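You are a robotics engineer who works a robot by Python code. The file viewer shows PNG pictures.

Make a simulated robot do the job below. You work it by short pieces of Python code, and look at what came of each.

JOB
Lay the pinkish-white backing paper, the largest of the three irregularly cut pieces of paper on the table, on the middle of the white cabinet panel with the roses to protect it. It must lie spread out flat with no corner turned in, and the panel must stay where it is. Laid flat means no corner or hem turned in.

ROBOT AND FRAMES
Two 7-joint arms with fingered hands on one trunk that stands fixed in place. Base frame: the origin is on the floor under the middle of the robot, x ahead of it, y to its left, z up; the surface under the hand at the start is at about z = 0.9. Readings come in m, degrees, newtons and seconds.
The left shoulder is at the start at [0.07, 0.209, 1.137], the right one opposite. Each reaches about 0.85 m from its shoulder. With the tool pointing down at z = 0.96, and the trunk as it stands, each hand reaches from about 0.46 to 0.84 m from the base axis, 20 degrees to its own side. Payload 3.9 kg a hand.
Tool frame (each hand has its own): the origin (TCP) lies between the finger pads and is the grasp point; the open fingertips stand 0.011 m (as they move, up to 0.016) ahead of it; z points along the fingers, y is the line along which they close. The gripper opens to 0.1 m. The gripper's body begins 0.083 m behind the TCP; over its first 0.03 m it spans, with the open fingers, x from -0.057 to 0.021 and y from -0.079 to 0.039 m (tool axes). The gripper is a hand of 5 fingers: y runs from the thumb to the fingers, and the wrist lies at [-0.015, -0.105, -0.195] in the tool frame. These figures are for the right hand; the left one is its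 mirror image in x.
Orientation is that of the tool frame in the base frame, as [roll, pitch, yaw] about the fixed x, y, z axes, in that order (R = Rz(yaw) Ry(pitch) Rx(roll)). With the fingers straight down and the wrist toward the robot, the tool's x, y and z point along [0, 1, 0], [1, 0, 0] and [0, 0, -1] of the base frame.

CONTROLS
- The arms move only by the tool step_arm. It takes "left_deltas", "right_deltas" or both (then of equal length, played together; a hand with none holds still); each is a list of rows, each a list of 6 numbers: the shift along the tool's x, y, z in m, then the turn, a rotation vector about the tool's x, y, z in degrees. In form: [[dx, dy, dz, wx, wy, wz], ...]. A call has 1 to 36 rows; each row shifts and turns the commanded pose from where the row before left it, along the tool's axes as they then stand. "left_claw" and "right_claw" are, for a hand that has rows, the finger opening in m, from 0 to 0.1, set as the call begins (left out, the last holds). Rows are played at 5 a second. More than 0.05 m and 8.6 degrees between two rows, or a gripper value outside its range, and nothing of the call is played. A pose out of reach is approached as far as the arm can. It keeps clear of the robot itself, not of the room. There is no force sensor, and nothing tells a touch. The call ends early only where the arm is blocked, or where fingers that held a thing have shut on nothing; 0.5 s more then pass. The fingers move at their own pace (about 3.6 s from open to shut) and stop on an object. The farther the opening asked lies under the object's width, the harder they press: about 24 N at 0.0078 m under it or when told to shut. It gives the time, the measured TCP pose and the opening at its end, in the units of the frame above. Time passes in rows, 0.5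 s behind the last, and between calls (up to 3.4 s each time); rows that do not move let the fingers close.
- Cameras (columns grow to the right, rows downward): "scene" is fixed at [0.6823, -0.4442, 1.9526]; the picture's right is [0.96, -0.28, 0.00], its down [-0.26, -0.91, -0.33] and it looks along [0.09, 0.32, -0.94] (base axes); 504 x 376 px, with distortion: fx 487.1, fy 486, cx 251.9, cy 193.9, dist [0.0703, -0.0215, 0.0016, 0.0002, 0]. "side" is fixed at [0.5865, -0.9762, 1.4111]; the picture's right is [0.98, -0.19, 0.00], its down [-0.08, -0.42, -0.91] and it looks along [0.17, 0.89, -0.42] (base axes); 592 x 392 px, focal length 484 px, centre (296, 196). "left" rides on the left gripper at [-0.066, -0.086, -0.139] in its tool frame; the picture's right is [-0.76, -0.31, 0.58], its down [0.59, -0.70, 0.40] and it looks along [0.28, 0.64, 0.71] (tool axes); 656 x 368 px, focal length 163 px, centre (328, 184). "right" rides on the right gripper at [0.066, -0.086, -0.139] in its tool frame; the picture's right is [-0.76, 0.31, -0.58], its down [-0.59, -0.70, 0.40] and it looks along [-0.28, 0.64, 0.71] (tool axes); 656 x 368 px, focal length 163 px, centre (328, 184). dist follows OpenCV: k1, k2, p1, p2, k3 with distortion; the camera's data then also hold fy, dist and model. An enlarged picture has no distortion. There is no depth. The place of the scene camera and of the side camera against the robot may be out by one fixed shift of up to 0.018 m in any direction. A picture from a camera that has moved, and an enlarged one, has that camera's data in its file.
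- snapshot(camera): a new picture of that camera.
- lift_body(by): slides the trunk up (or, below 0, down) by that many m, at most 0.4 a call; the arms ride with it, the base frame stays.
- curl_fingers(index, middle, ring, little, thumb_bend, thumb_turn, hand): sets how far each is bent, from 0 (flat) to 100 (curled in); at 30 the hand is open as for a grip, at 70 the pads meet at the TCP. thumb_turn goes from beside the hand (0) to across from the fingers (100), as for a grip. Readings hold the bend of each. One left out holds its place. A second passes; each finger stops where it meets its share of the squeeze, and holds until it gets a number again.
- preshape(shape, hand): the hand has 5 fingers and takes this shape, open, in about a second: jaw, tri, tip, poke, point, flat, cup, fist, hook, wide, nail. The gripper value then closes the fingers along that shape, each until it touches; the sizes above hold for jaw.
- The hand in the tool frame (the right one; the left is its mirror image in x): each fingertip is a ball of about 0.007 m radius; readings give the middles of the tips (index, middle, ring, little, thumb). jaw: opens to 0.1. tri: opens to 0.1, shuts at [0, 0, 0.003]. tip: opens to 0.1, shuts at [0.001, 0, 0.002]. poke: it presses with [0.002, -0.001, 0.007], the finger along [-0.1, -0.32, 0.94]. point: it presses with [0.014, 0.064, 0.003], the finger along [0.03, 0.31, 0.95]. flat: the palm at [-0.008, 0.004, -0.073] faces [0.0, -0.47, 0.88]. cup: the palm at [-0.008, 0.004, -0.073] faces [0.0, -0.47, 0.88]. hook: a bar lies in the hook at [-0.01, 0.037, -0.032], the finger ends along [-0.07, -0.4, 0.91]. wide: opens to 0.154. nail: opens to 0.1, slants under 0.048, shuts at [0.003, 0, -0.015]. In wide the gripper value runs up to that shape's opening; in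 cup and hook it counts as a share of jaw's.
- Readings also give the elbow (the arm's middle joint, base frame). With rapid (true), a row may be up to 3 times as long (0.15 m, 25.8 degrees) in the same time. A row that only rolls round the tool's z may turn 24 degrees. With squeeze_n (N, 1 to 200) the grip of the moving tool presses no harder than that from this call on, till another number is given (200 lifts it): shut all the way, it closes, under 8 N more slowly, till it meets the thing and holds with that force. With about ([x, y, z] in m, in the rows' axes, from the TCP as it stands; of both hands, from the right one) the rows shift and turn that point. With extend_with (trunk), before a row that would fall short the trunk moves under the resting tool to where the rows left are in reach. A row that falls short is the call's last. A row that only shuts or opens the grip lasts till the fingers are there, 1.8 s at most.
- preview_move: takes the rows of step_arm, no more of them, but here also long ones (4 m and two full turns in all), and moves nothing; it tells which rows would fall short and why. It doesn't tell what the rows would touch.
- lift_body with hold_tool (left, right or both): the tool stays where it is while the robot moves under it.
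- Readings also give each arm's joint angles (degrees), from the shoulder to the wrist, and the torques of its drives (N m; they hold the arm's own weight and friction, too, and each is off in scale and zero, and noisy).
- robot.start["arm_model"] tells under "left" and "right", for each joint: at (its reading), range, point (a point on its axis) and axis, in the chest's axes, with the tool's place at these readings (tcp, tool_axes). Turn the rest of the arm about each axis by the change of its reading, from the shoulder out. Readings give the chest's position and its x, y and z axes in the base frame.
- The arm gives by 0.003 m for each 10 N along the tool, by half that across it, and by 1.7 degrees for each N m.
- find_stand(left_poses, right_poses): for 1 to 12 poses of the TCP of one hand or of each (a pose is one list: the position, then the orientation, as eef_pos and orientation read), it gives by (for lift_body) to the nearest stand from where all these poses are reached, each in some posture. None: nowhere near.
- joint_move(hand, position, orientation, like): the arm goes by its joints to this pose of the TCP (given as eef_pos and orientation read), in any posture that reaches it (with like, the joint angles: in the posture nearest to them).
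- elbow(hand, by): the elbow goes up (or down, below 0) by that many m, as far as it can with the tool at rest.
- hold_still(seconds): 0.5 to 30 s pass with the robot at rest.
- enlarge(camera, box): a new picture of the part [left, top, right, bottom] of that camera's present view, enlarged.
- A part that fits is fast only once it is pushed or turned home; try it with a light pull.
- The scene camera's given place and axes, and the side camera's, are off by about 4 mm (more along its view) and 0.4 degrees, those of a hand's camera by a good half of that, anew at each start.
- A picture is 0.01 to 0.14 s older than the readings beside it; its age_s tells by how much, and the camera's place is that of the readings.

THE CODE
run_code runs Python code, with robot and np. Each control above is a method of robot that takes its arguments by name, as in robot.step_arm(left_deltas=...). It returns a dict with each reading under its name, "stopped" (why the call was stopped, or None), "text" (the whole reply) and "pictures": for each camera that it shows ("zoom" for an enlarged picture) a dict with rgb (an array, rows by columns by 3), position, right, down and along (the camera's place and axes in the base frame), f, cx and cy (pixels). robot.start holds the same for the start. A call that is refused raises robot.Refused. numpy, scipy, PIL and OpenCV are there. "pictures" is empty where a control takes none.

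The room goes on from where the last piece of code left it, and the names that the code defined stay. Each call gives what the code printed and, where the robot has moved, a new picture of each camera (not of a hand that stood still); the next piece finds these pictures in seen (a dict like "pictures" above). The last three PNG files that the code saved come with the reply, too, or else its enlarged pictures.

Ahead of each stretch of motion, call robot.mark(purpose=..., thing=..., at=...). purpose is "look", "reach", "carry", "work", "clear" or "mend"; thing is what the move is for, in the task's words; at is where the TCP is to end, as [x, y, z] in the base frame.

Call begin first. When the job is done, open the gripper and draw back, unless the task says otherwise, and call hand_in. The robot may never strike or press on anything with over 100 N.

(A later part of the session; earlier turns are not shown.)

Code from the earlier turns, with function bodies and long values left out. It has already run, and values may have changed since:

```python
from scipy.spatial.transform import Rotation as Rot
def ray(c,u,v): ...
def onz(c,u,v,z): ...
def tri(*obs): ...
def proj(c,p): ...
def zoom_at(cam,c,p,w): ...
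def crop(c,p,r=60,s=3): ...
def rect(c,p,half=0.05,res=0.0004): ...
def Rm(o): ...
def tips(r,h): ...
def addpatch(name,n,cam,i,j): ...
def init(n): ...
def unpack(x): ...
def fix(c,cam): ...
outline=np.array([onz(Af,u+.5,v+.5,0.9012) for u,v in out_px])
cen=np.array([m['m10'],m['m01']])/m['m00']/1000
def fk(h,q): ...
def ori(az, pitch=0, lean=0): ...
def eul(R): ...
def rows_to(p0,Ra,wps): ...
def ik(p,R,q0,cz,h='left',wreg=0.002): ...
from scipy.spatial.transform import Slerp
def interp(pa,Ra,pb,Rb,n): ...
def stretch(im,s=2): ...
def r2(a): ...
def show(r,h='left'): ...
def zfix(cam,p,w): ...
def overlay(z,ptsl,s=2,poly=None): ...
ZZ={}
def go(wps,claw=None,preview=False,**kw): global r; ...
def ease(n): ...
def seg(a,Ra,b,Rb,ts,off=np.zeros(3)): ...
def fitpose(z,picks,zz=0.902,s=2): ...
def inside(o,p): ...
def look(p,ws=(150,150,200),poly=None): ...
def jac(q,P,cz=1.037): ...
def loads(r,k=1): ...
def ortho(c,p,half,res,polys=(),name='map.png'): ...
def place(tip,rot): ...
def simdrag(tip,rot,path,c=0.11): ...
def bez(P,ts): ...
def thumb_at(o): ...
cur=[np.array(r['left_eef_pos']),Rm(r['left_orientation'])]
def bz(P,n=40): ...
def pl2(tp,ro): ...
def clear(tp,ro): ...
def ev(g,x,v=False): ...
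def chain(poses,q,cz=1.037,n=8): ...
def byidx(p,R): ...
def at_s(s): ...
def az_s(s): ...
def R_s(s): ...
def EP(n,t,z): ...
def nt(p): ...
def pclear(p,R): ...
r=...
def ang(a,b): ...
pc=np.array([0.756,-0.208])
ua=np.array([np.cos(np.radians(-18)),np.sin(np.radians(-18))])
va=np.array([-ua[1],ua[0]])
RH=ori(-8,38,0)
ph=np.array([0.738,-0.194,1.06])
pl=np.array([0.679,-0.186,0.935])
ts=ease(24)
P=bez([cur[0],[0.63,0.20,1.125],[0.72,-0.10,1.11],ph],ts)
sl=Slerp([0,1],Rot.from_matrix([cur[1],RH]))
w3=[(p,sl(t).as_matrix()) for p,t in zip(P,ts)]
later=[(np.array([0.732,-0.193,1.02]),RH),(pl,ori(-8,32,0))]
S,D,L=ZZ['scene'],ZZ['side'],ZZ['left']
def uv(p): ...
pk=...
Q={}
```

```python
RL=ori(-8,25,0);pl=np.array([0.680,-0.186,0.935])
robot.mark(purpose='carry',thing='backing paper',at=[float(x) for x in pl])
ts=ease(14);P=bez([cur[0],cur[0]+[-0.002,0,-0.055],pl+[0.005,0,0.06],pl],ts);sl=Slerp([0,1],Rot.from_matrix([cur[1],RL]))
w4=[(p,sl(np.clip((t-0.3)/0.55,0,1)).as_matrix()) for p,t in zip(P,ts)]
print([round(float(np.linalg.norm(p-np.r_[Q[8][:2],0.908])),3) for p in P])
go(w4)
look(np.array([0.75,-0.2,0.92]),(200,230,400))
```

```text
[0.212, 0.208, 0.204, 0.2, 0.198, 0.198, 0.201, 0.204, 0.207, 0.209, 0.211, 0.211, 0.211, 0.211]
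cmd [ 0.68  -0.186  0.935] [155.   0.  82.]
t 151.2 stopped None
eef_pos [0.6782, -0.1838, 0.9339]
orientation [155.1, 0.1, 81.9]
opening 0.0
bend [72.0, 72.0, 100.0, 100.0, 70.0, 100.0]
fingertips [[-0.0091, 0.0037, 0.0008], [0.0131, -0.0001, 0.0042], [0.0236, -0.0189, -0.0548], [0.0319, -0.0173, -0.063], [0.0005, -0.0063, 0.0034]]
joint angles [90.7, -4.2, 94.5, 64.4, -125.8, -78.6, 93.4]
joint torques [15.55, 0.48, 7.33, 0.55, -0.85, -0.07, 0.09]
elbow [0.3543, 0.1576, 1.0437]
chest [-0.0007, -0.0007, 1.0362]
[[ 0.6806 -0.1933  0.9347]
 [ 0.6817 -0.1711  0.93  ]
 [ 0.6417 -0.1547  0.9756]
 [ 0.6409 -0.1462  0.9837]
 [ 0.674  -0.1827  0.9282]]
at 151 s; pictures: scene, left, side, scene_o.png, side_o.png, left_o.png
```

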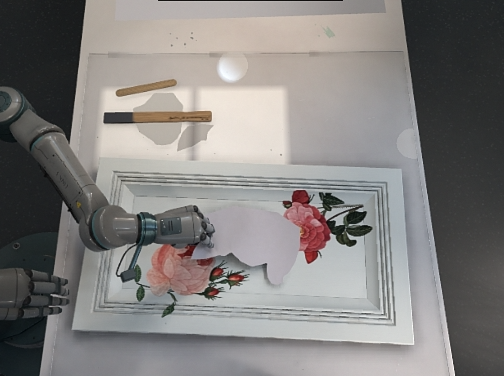

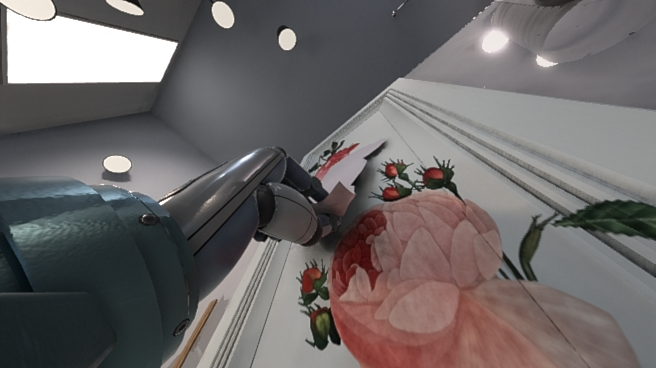

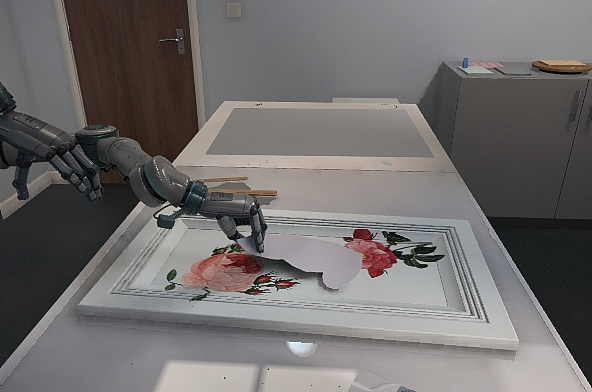

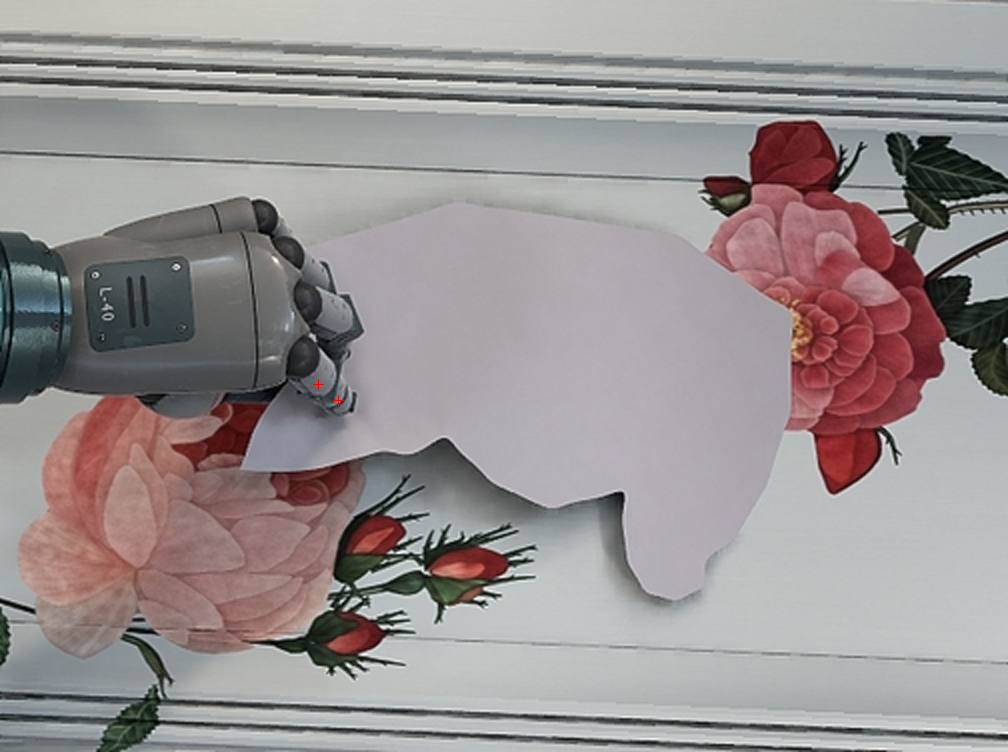

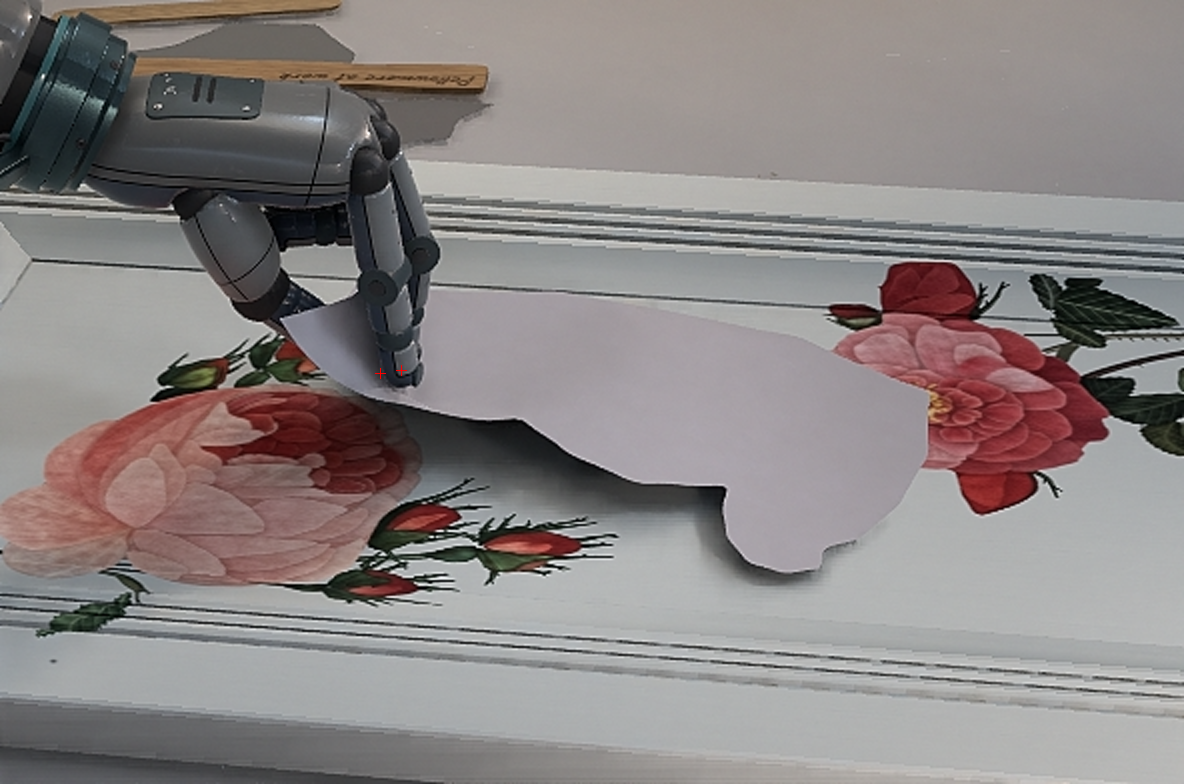

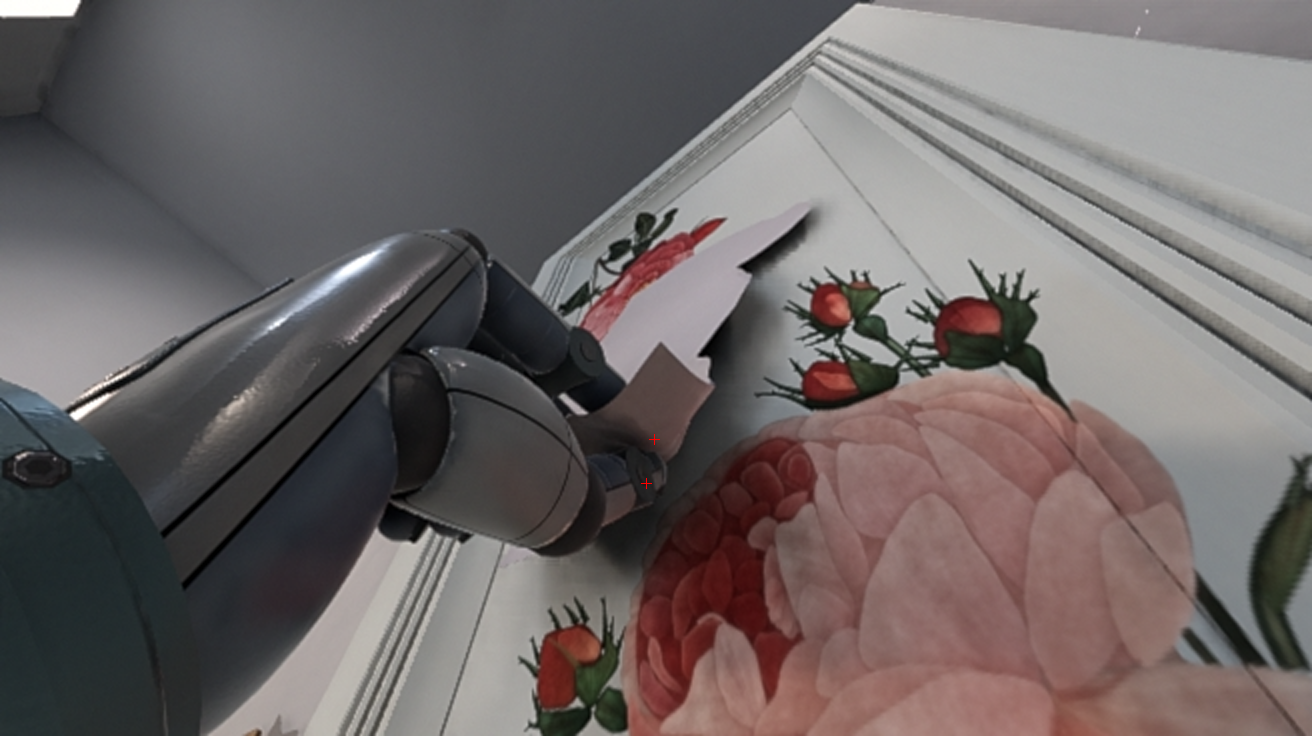

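```python
S=ZZ['scene'];th,f=fitpose(S,{8:(791,310),7:(684,238),13:(704,590)},zz=0.91);print(uv(np.r_[f(cen),0]))
back=-np.array([np.cos(np.radians(-12)),np.sin(np.radians(-12)),0])
pe=pl+back*0.03+[0,0,0.005]
robot.mark(purpose='clear',thing='backing paper',at=[float(x) for x in pe])
RE=ori(-8,22,0);sl=Slerp([0,1],Rot.from_matrix([RL,RE]))
kb=np.r_[np.zeros(5),ease(8)];kz=np.minimum(1,np.arange(1,14)/8)
go([(pl+back*0.03*a+np.array([0,0,0.005*b]),sl(b).as_matrix()) for a,b in zip(kb,kz)],claw=0.064)
look(np.array([0.73,-0.2,0.92]),(200,200,400))
```

```text
rot 13.705895591315247 centroid [ 0.7614 -0.1976] corner [ 0.619  -0.2352] resid 0.005092166167389001
[0.0019 0.0115 0.    ]
cmd [ 0.6507 -0.1798  0.94  ] [158.   0.  82.]
t 154.0 stopped None
eef_pos [0.6506, -0.1786, 0.9402]
orientation [158.2, 0.2, 81.9]
opening 0.0635
bend [45.0, 44.0, 93.0, 96.0, 44.0, 99.0]
fingertips [[-0.0093, 0.039, 0.0043], [0.0093, 0.0404, 0.0041], [0.0231, -0.0154, -0.0402], [0.0332, -0.0143, -0.0488], [0.0002, -0.04, 0.0033]]
joint angles [91.9, -1.4, 95.4, 71.3, -119.7, -85.2, 96.2]
joint torques [16.11, -0.02, 8.16, 0.31, -0.82, -0.13, 0.11]
elbow [0.359, 0.1722, 1.0495]
chest [-0.0007, -0.0007, 1.0362]
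[[ 0.6867 -0.1931  0.9507]
 [ 0.6906 -0.1749  0.9514]
 [ 0.6249 -0.1515  0.9717]
 [ 0.6242 -0.1412  0.9801]
 [ 0.6151 -0.1734  0.9223]]
at 154 s; pictures: scene, left, side, scene_o.png, side_o.png, left_o.png
```

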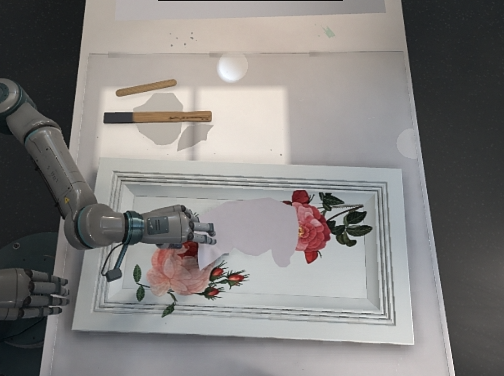

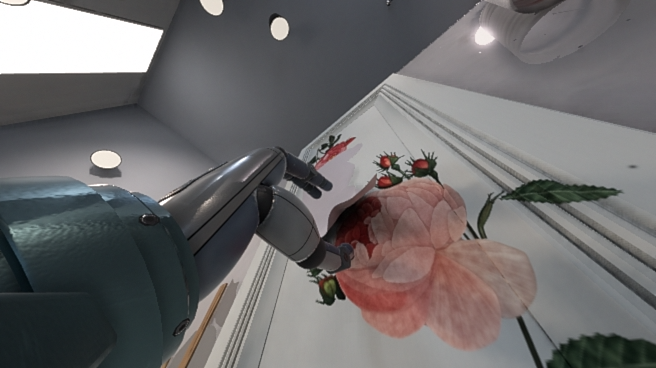

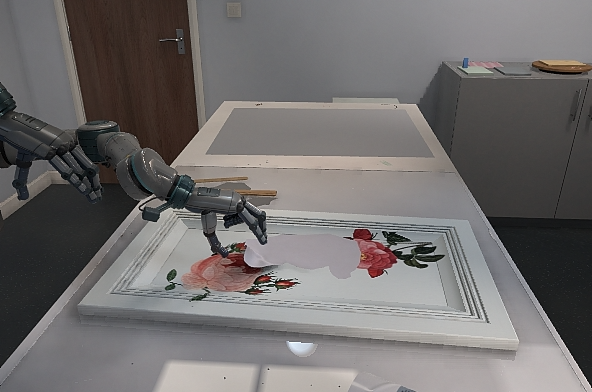

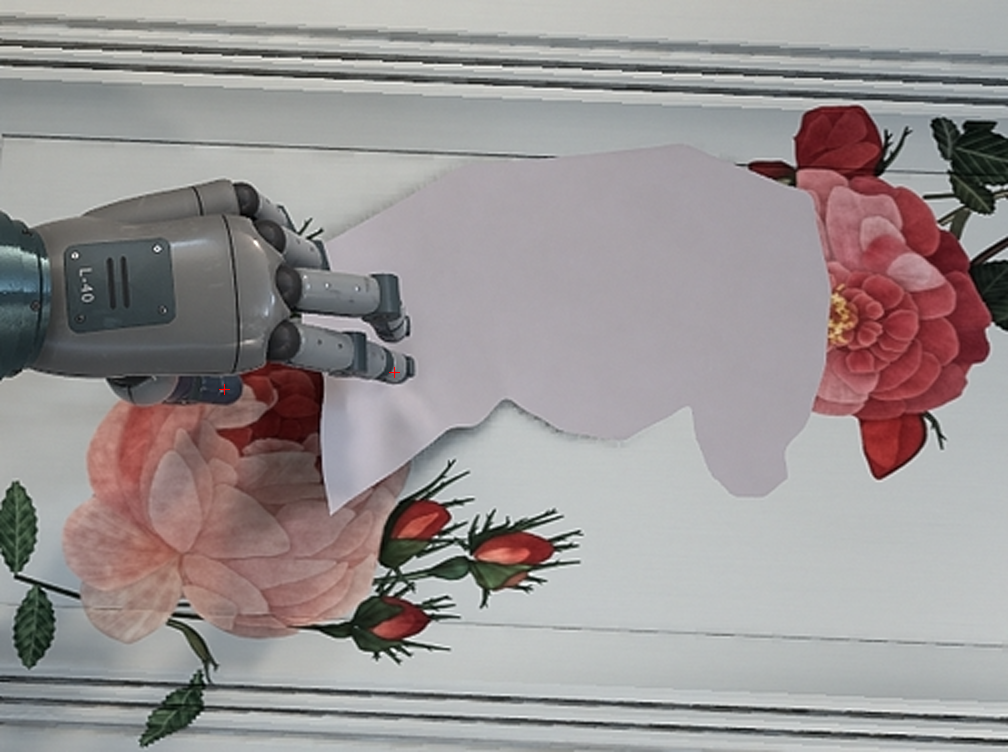

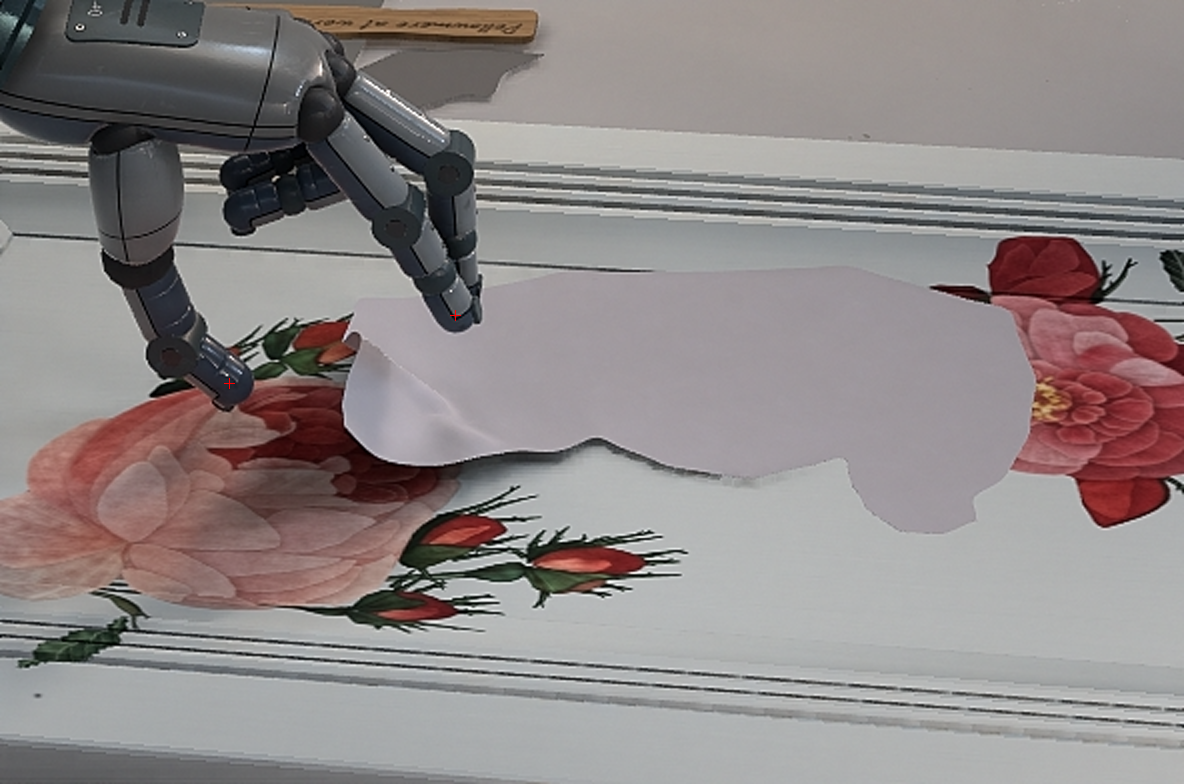

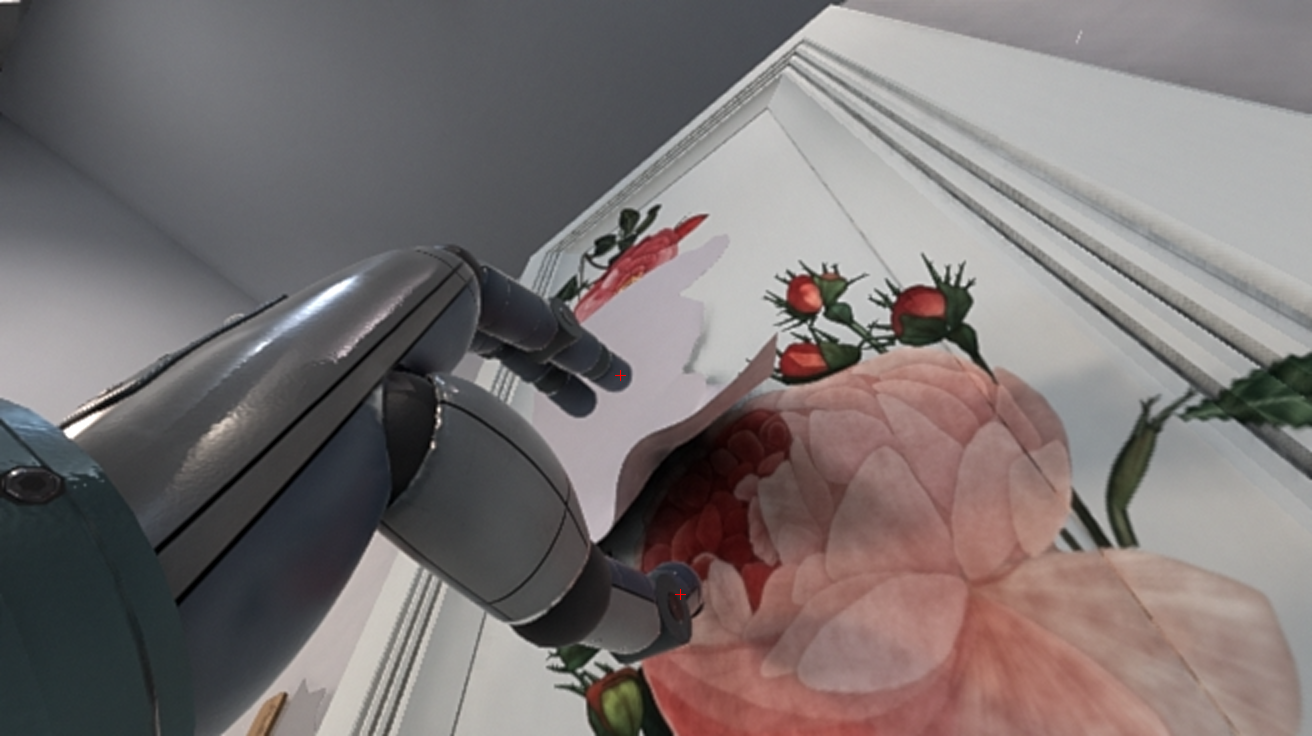

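```python
S=ZZ['scene'];th,f=fitpose(S,{8:(812,193),7:(683,144),13:(786,477),17:(692,406),20:(508,399),5:(461,157)},zz=0.909);print(uv(np.r_[f(cen),0]))
look(np.array([0.675,-0.2,0.925]),(80,80,170))
```

```text
rot 26.78141703332681 centroid [ 0.7661 -0.1754] corner [ 0.6359 -0.2442] resid 0.0033426607098814565
[-0.0005  0.0341  0.    ]
at 154 s; pictures: scene_o.png, side_o.png, left_o.png
```

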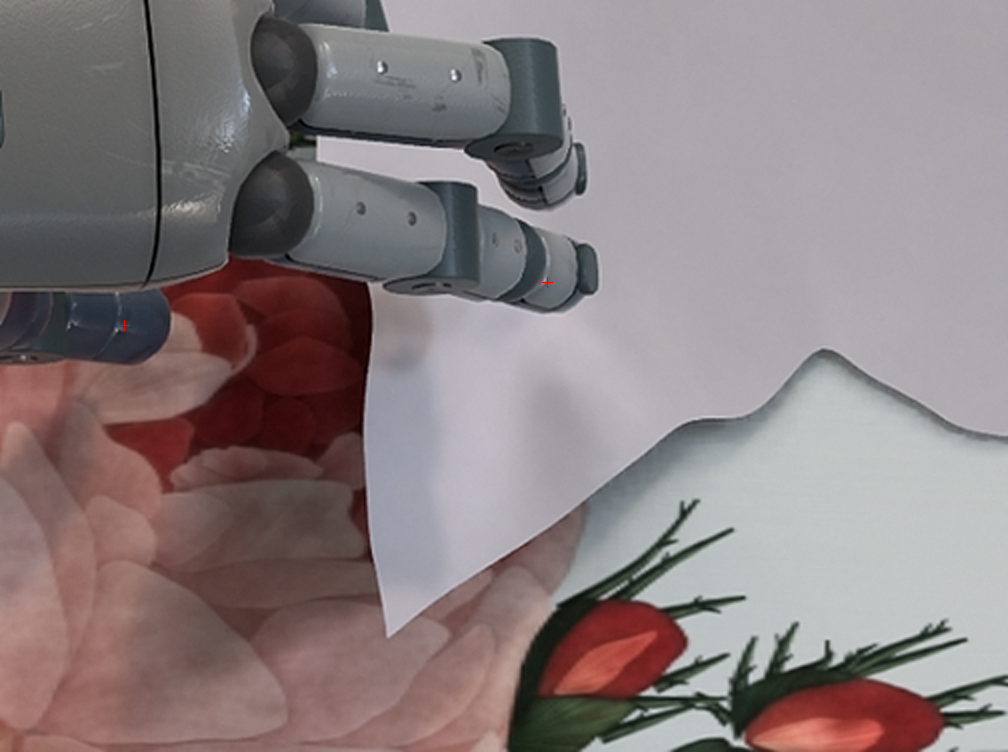

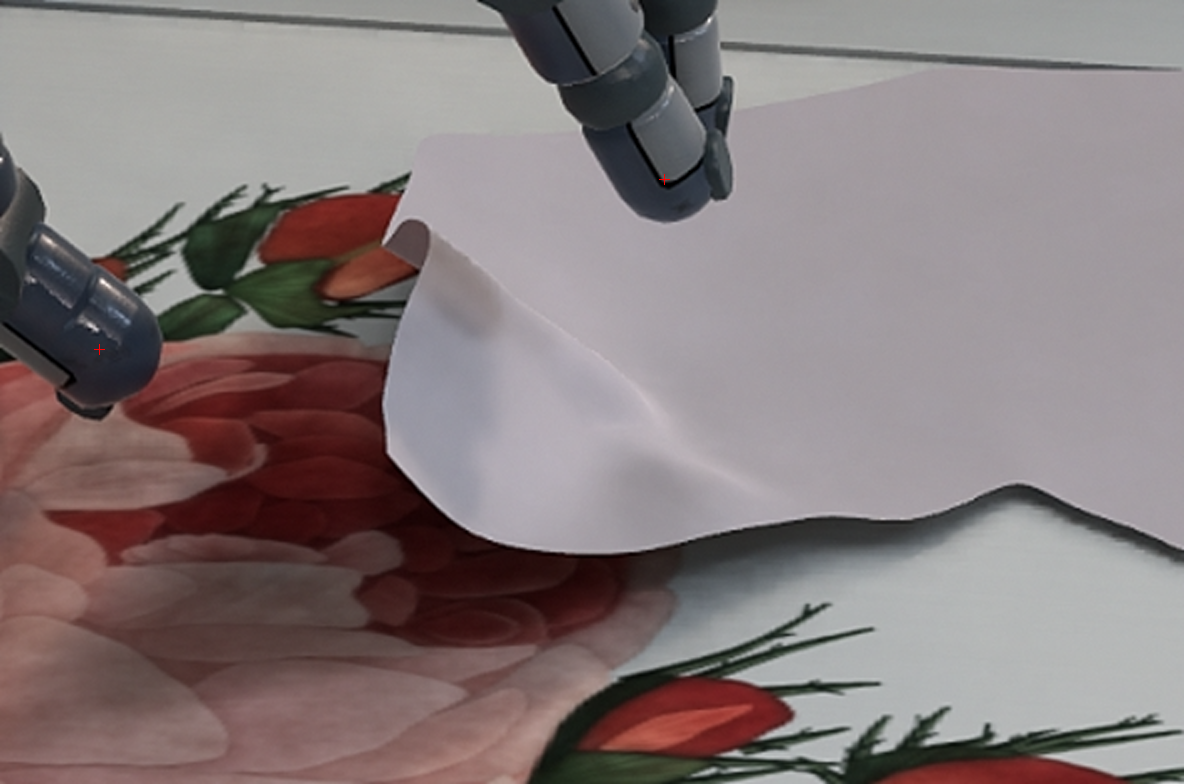

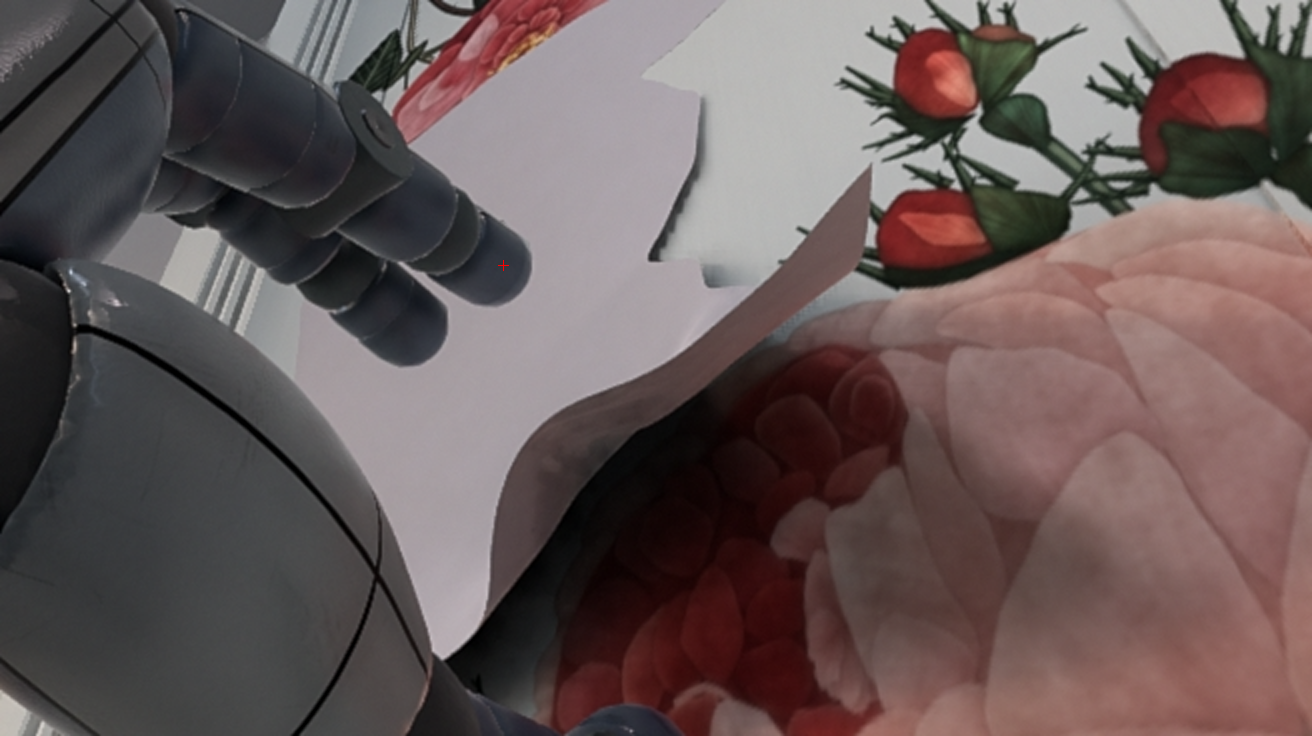

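```python
S,D,L=ZZ['scene'],ZZ['side'],ZZ['left']
T=lambda *o: tri(*[(c,u/2,v/2) for c,u,v in o])
print('tip',T((S,389,637),(D,388,452),(L,871,165)))
def curve3(cA,ptsA,cB,ptsB,n=200):
    B=np.array(ptsB,float);s=np.linspace(0,len(B)-1,n);Bi=np.c_[np.interp(s,range(len(B)),B[:,0]),np.interp(s,range(len(B)),B[:,1])];out=[]
    for a in ptsA:
        rs=[T((cA,*a),(cB,*b)) for b in Bi];k=int(np.argmin([np.linalg.norm(np.cross(x[0]-ray(cA,a[0]/2,a[1]/2)[0],ray(cA,a[0]/2,a[1]/2)[1])) for x in rs]));out.append(rs[k][0]);print(a,np.round(Bi[k]),rs[k])
    return np.array(out)
eL=[(871,165),(790,255),(700,340),(640,378),(560,413),(515,463),(496,520),(486,620),(445,660)]
eS=[(389,637),(368,520),(363,440),(372,330),(370,283),(340,220),(318,160),(316,135),(316,0)]
E1=curve3(L,eL,S,eS)
print()
E2=curve3(S,[(389,637),(440,595),(530,540),(620,475),(690,422),(750,413),(823,349)],D,[(388,452),(440,510),(480,538),(540,551),(620,554),(720,535),(830,517),(910,520),(1018,484)])
print(f(outline[[0,1,2,3,22,21,20],:2]),f(np.array([0.988,0.122])))
```

```text
tip (array([ 0.647 , -0.2425,  0.9465]), [0.0002, 0.0006, 0.0007])
(871, 165) [388. 632.] (array([ 0.6471, -0.2421,  0.9471]), [0.0, 0.0])
(790, 255) [373. 548.] (array([ 0.6479, -0.2272,  0.9441]), [0.0001, 0.0001])
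(700, 340) [364. 455.] (array([ 0.65  , -0.211 ,  0.9414]), [0.0001, 0.0001])
(640, 378) [367. 395.] (array([ 0.6529, -0.2012,  0.941 ]), [0.0002, 0.0002])
(560, 413) [372. 320.] (array([ 0.6568, -0.1891,  0.9424]), [0.0, 0.0])
(515, 463) [362. 267.] (array([ 0.6574, -0.1792,  0.9405]), [0.0001, 0.0001])
(496, 520) [345. 231.] (array([ 0.6559, -0.1713,  0.9361]), [0.0, 0.0])
(486, 620) [326. 182.] (array([ 0.6543, -0.1589,  0.9247]), [0.0, 0.0])
(445, 660) [316. 135.] (array([ 0.6546, -0.1499,  0.9236]), [0.0001, 0.0001])

(389, 637) [390. 454.] (array([ 0.647 , -0.2426,  0.9457]), [0.0, 0.0])
(440, 595) [466. 528.] (array([ 0.6561, -0.2346,  0.929 ]), [0.0, 0.0])
(530, 540) [596. 553.] (array([ 0.6726, -0.2275,  0.9187]), [0.0, 0.0])
(620, 475) [727. 534.] (array([ 0.6901, -0.2198,  0.9144]), [0.0001, 0.0001])
(690, 422) [832. 517.] (array([ 0.7041, -0.2134,  0.911 ]), [0.0001, 0.0001])
(750, 413) [914. 519.] (array([ 0.7144, -0.2145,  0.9102]), [0.0, 0.0])
(823, 349) [1018.  484.] (array([ 0.7294, -0.2067,  0.9085]), [0.0001, 0.0001])
[[ 0.6359 -0.2442]
 [ 0.6406 -0.2121]
 [ 0.6441 -0.1716]
 [ 0.6608 -0.1202]
 [ 0.7046 -0.212 ]
 [ 0.7162 -0.2121]
 [ 0.729  -0.2057]] [ 0.6846 -0.185 ]
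at 154 s; pictures: none, as the robot has not moved
```

```python
print(T((S,560,325),(D,650,420)),T((S,640,415),(D,770,492)))
q0=np.array(r['left_joint angles'])
for az,ln in ((-15,-4),(-15,-8),(-8,-8),(-25,-5)):
    Rp=ori(az,-1,ln);pp=np.array([0.681,-0.19,0.919])
    ps=[(np.array([0.69,-0.19,0.955]),ori(az,8,ln)),(pp,Rp)]
    print(az,ln);chain(ps,q0);print(robot.preview_move(left_deltas=rows_to(cur[0],cur[1],ps))['text'].split('\n')[0])
```

```text
(array([ 0.6853, -0.1914,  0.9141]), [0.0014, 0.0014]) (array([ 0.6964, -0.2106,  0.914 ]), [0.0003, 0.0003])
-15 -4
[ 0.69  -0.19   0.955] [  94.  -14.  106.   38. -103.  -76.   62.] 0.01 elbow [0.342 0.112 1.065] w5 [ 0.571 -0.129  1.132] w6 [ 0.608 -0.141  1.093] d 0.603
[ 0.681 -0.19   0.919] [ 97. -23.  96.  19. -84. -75.  52.] 1.1 elbow [0.322 0.069 1.072] w5 [ 0.589 -0.135  1.114] w6 [ 0.619 -0.146  1.069] d 0.623
left hand would fall short: row 2 (row 2: the arm would meet the robot's body; short by 0.003 m and 1.0 degrees; the last pose is in reach with the trunk moved by 0.05 m; with extend_with the robot looks for a place from which the rows are in reach)
-15 -8
[ 0.69  -0.19   0.955] [  93.  -11.  107.   41. -102.  -74.   62.] 0.0 elbow [0.347 0.125 1.06 ] w5 [ 0.575 -0.116  1.13 ] w6 [ 0.611 -0.132  1.091] d 0.599
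[ 0.681 -0.19   0.919] [ 93. -20. 110.  24. -96. -77.  54.] 0.0 elbow [0.332 0.084 1.06 ] w5 [ 0.594 -0.123  1.112] w6 [ 0.623 -0.137  1.068] d 0.619
every row is in reach
-8 -8
[ 0.69  -0.19   0.955] [  94.  -13.  105.   40. -105.  -77.   72.] 0.0 elbow [0.344 0.116 1.063] w5 [ 0.566 -0.13   1.13 ] w6 [ 0.604 -0.142  1.091] d 0.6
[ 0.681 -0.19   0.919] [ 93. -21. 109.  25. -99. -79.  64.] 0.0 elbow [0.329 0.08  1.061] w5 [ 0.586 -0.134  1.112] w6 [ 0.617 -0.145  1.068] d 0.619
every row is in reach
-25 -5
[ 0.69  -0.19   0.955] [ 93. -11. 109.  39. -98. -71.  47.] 0.01 elbow [0.347 0.124 1.06 ] w5 [ 0.585 -0.106  1.131] w6 [ 0.618 -0.126  1.093] d 0.602
[ 0.681 -0.19   0.919] [ 96. -23. 103.  16. -83. -73.  37.] 0.75 elbow [0.323 0.069 1.07 ] w5 [ 0.601 -0.117  1.113] w6 [ 0.629 -0.135  1.069] d 0.624
every row is in reach
at 154 s; pictures: scene, side
```

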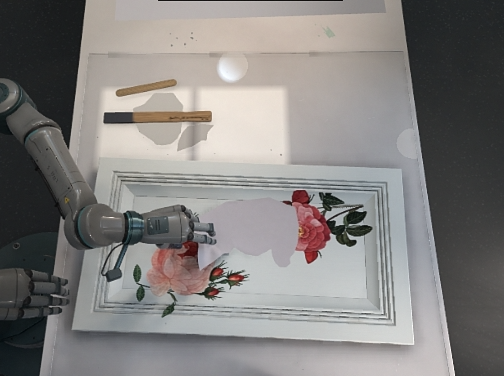

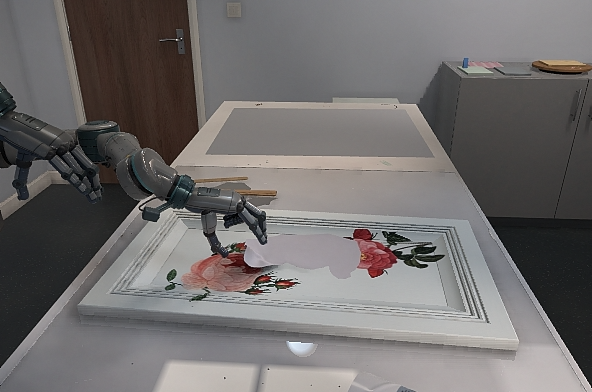

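```python
Rp=ori(-15,-1,-8);pp=np.array([0.680,-0.19,0.9195])
robot.mark(purpose='mend',thing='backing paper (press the raised edge flat)',at=[float(x) for x in pp])
p0=cur[0].copy();n=16;ts=ease(n)
P=bez([p0,p0+[0.0,0,0.04],[0.692,-0.192,0.985],[0.686,-0.191,0.945],pp],ts);sl=Slerp([0,1],Rot.from_matrix([cur[1],Rp]))
w5=[(p,sl(min(1,t/0.9)).as_matrix()) for p,t in zip(P,ts)]
for i,(p,R) in enumerate(w5):
    o=max(0.024,0.064-0.028*(0.2*(i+1)+0.25));print(np.round(p+R@thumb_at(o),3),np.round(p+R@np.array([0.009,o/2+0.007,0.004]),3))
go(w5,preview=True)
```

```text
[ 0.621 -0.176  0.926] [ 0.683 -0.175  0.95 ]
[ 0.624 -0.176  0.932] [ 0.681 -0.175  0.953]
[ 0.627 -0.177  0.94 ] [ 0.68  -0.175  0.958]
[ 0.633 -0.178  0.949] [ 0.681 -0.176  0.963]
[ 0.64  -0.179  0.956] [ 0.683 -0.177  0.967]
[ 0.647 -0.181  0.961] [ 0.686 -0.179  0.969]
[ 0.653 -0.183  0.962] [ 0.692 -0.181  0.969]
[ 0.658 -0.184  0.961] [ 0.698 -0.183  0.965]
[ 0.662 -0.185  0.956] [ 0.702 -0.185  0.959]
[ 0.664 -0.186  0.949] [ 0.704 -0.186  0.95 ]
[ 0.664 -0.186  0.941] [ 0.704 -0.187  0.941]
[ 0.664 -0.186  0.933] [ 0.704 -0.187  0.932]
[ 0.663 -0.186  0.927] [ 0.703 -0.187  0.924]
[ 0.662 -0.185  0.921] [ 0.701 -0.187  0.918]
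[ 0.661 -0.185  0.918] [ 0.701 -0.187  0.915]
[ 0.661 -0.185  0.917] [ 0.7   -0.187  0.914]
PREVIEW every row is in reach
left fingertips at the last pose, as now bent (base frame): [[0.715, -0.207, 0.916], [0.72, -0.19, 0.913], [0.672, -0.156, 0.957], [0.676, -0.146, 0.963], [0.641, -0.178, 0.917]]
at 154 s; pictures: scene, side
```

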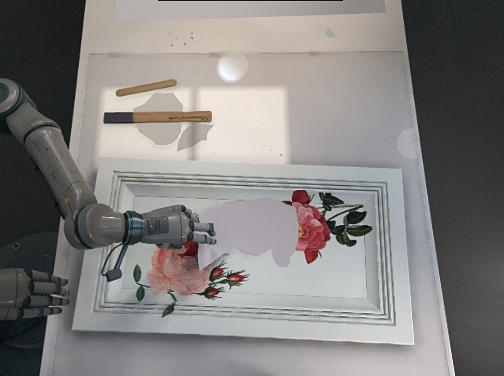

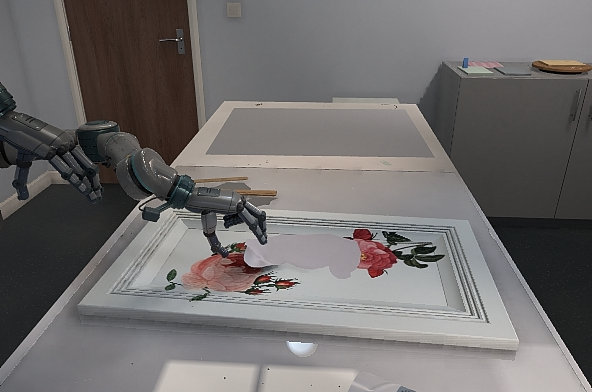

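```python
go(w5,claw=0.024)
look(np.array([0.675,-0.2,0.92]),(100,90,220))
```

```text
cmd [ 0.68   -0.19    0.9195] [-179.     8.    75.1]
t 157.6 stopped None
eef_pos [0.6803, -0.1885, 0.9205]
orientation [-178.6, 8.1, 75.4]
opening 0.0217
bend [60.0, 61.0, 93.0, 96.0, 61.0, 100.0]
fingertips [[-0.009, 0.0192, 0.0036], [0.0095, 0.0183, 0.0039], [0.0231, -0.0154, -0.0402], [0.0332, -0.0143, -0.0488], [-0.0003, -0.019, 0.0032]]
joint angles [93.4, -19.6, 108.4, 24.3, -94.2, -77.0, 54.3]
joint torques [15.91, -0.2, 2.95, 2.03, -0.07, 0.51, 0.03]
elbow [0.3304, 0.0858, 1.06]
chest [-0.0014, 0.0006, 1.0386]
[[ 0.6964 -0.2025  0.9177]
 [ 0.7001 -0.1846  0.9149]
 [ 0.6736 -0.1572  0.9574]
 [ 0.6777 -0.1467  0.9645]
 [ 0.6617 -0.1844  0.9178]]
at 158 s; pictures: scene, left, side, scene_o.png, side_o.png, left_o.png
```

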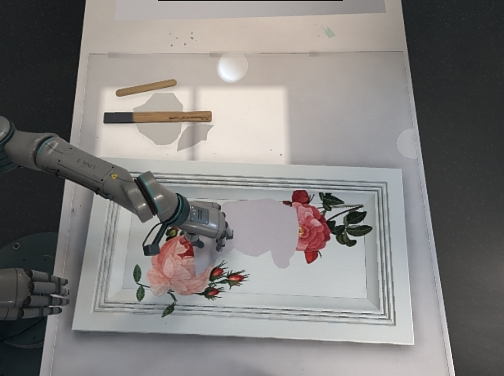

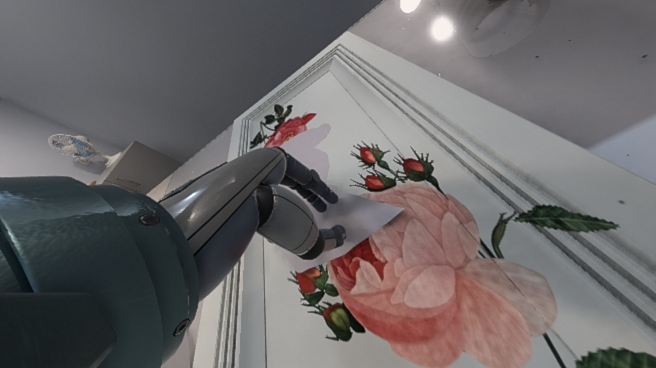

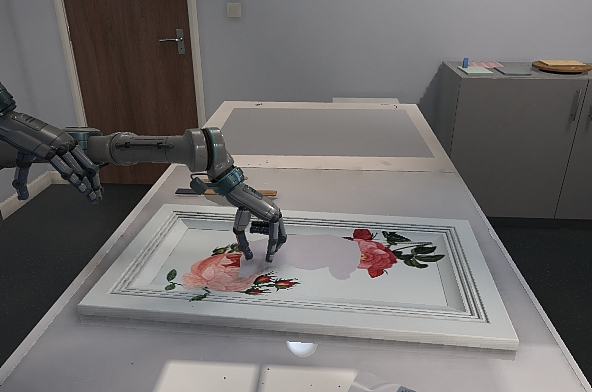

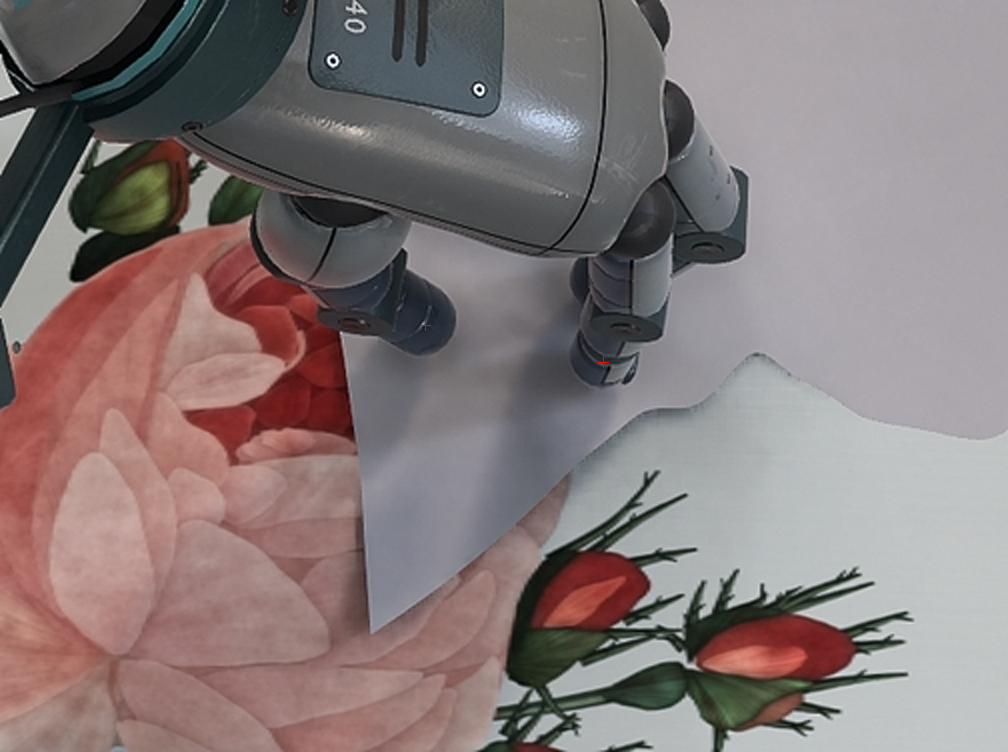

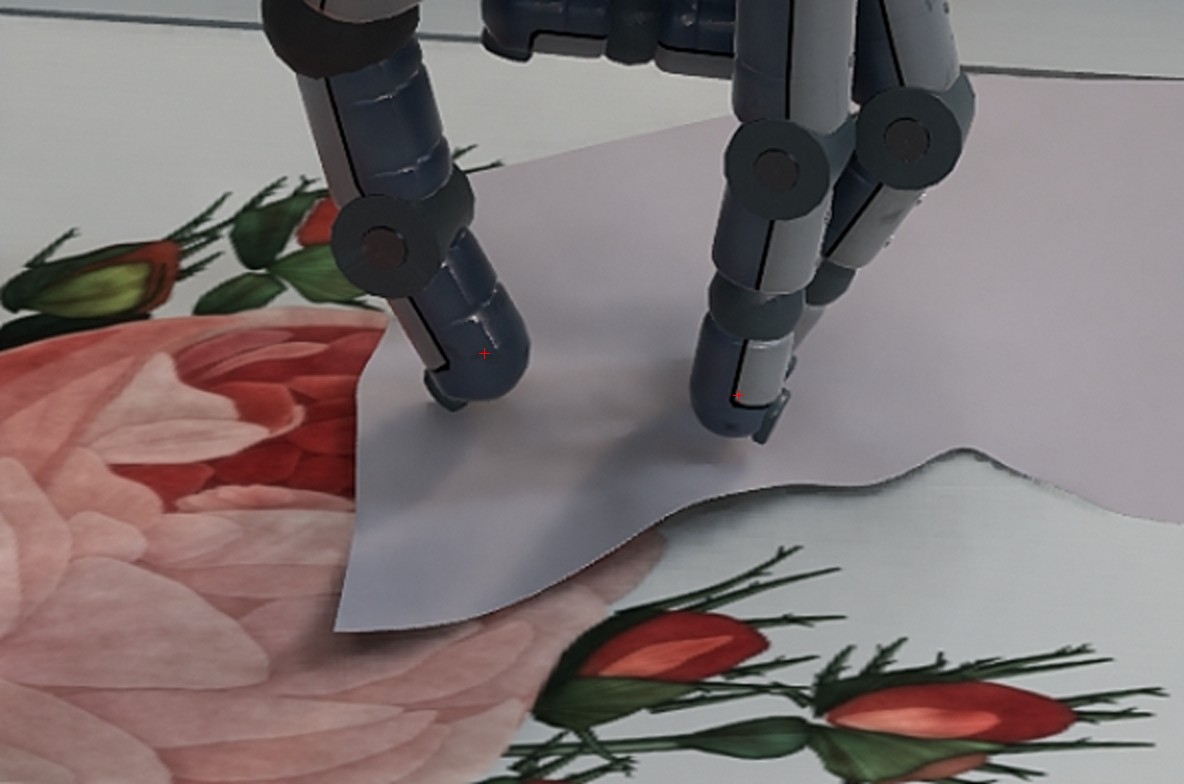

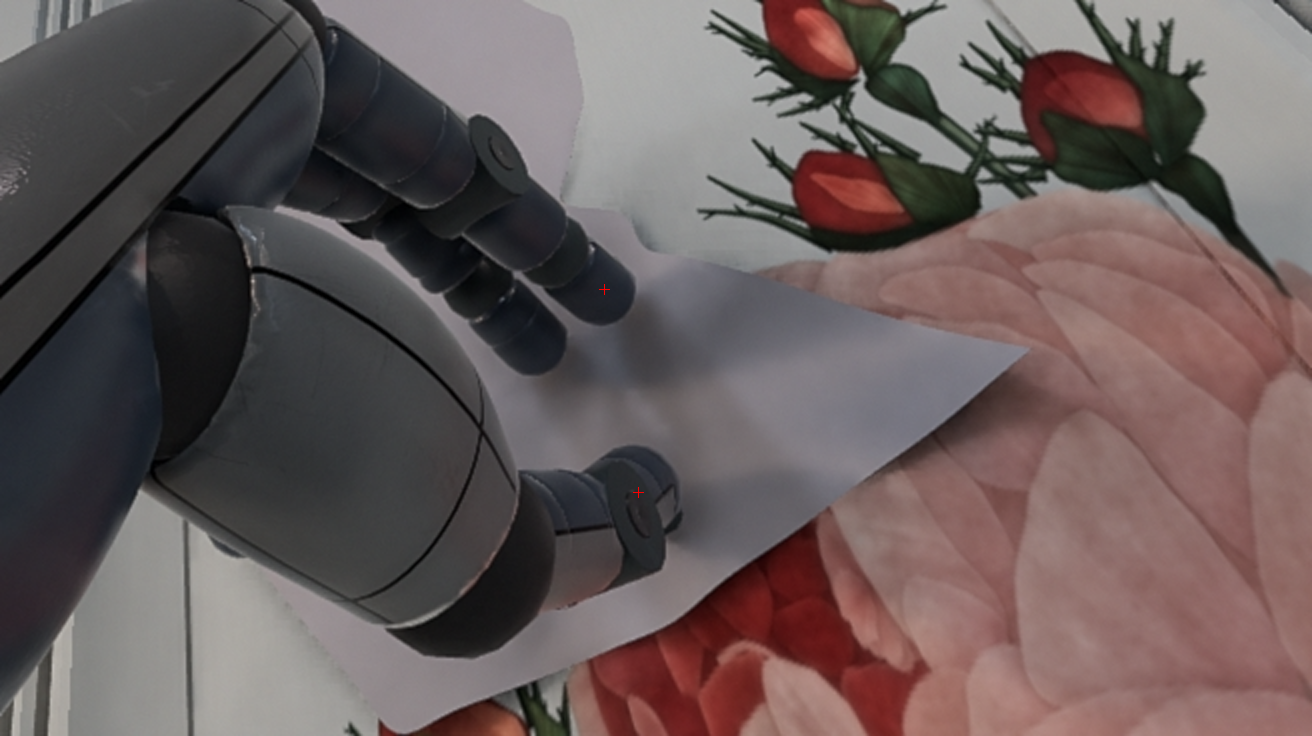

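```python
S,D,L=ZZ['scene'],ZZ['side'],ZZ['left']
print('tip',T((S,371,634),(D,335,630),(L,1030,349)))
r=robot.hold_still(seconds=6)
zz=zfix('side',np.array([0.675,-0.2,0.92]),90);print('diff',np.abs(zz['rgb'].astype(float)-D['rgb']).mean())
R6=ori(-18,6,-6);p6=np.array([0.690,-0.185,0.962])
sl=Slerp([0,1],Rot.from_matrix([cur[1],R6]));ts=ease(7);P=bez([cur[0],cur[0]+[0,0,0.025],p6],ts)
go([(p,sl(t*t).as_matrix()) for p,t in zip(P,ts)])
look(np.array([0.675,-0.2,0.92]),(100,90,220))
```

```text
tip (array([ 0.6351, -0.2448,  0.9144]), [0.0006, 0.0008, 0.0013])
diff 2.352654152877367
cmd [ 0.69  -0.185  0.962] [174.    6.   71.4]
t 165.3 stopped None
eef_pos [0.6892, -0.1831, 0.9626]
orientation [174.3, 5.8, 71.4]
opening 0.0235
bend [60.0, 60.0, 93.0, 96.0, 60.0, 100.0]
fingertips [[-0.009, 0.0192, 0.0036], [0.0095, 0.0183, 0.0039], [0.0231, -0.0154, -0.0402], [0.0332, -0.0143, -0.0488], [-0.0003, -0.019, 0.0032]]
joint angles [94.2, -13.3, 109.6, 36.1, -99.0, -76.3, 55.5]
joint torques [17.37, 0.12, 4.87, 1.89, -0.2, 0.52, 0.02]
elbow [0.3431, 0.1149, 1.0656]
chest [0.0004, -0.0004, 1.0377]
[[ 0.7047 -0.198   0.9618]
 [ 0.7098 -0.1803  0.9596]
 [ 0.6795 -0.1515  0.9985]
 [ 0.6832 -0.1412  1.0061]
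 [ 0.6713 -0.1779  0.9576]]
at 165 s; pictures: scene, left, side, scene_o.png, side_o.png, left_o.png
```

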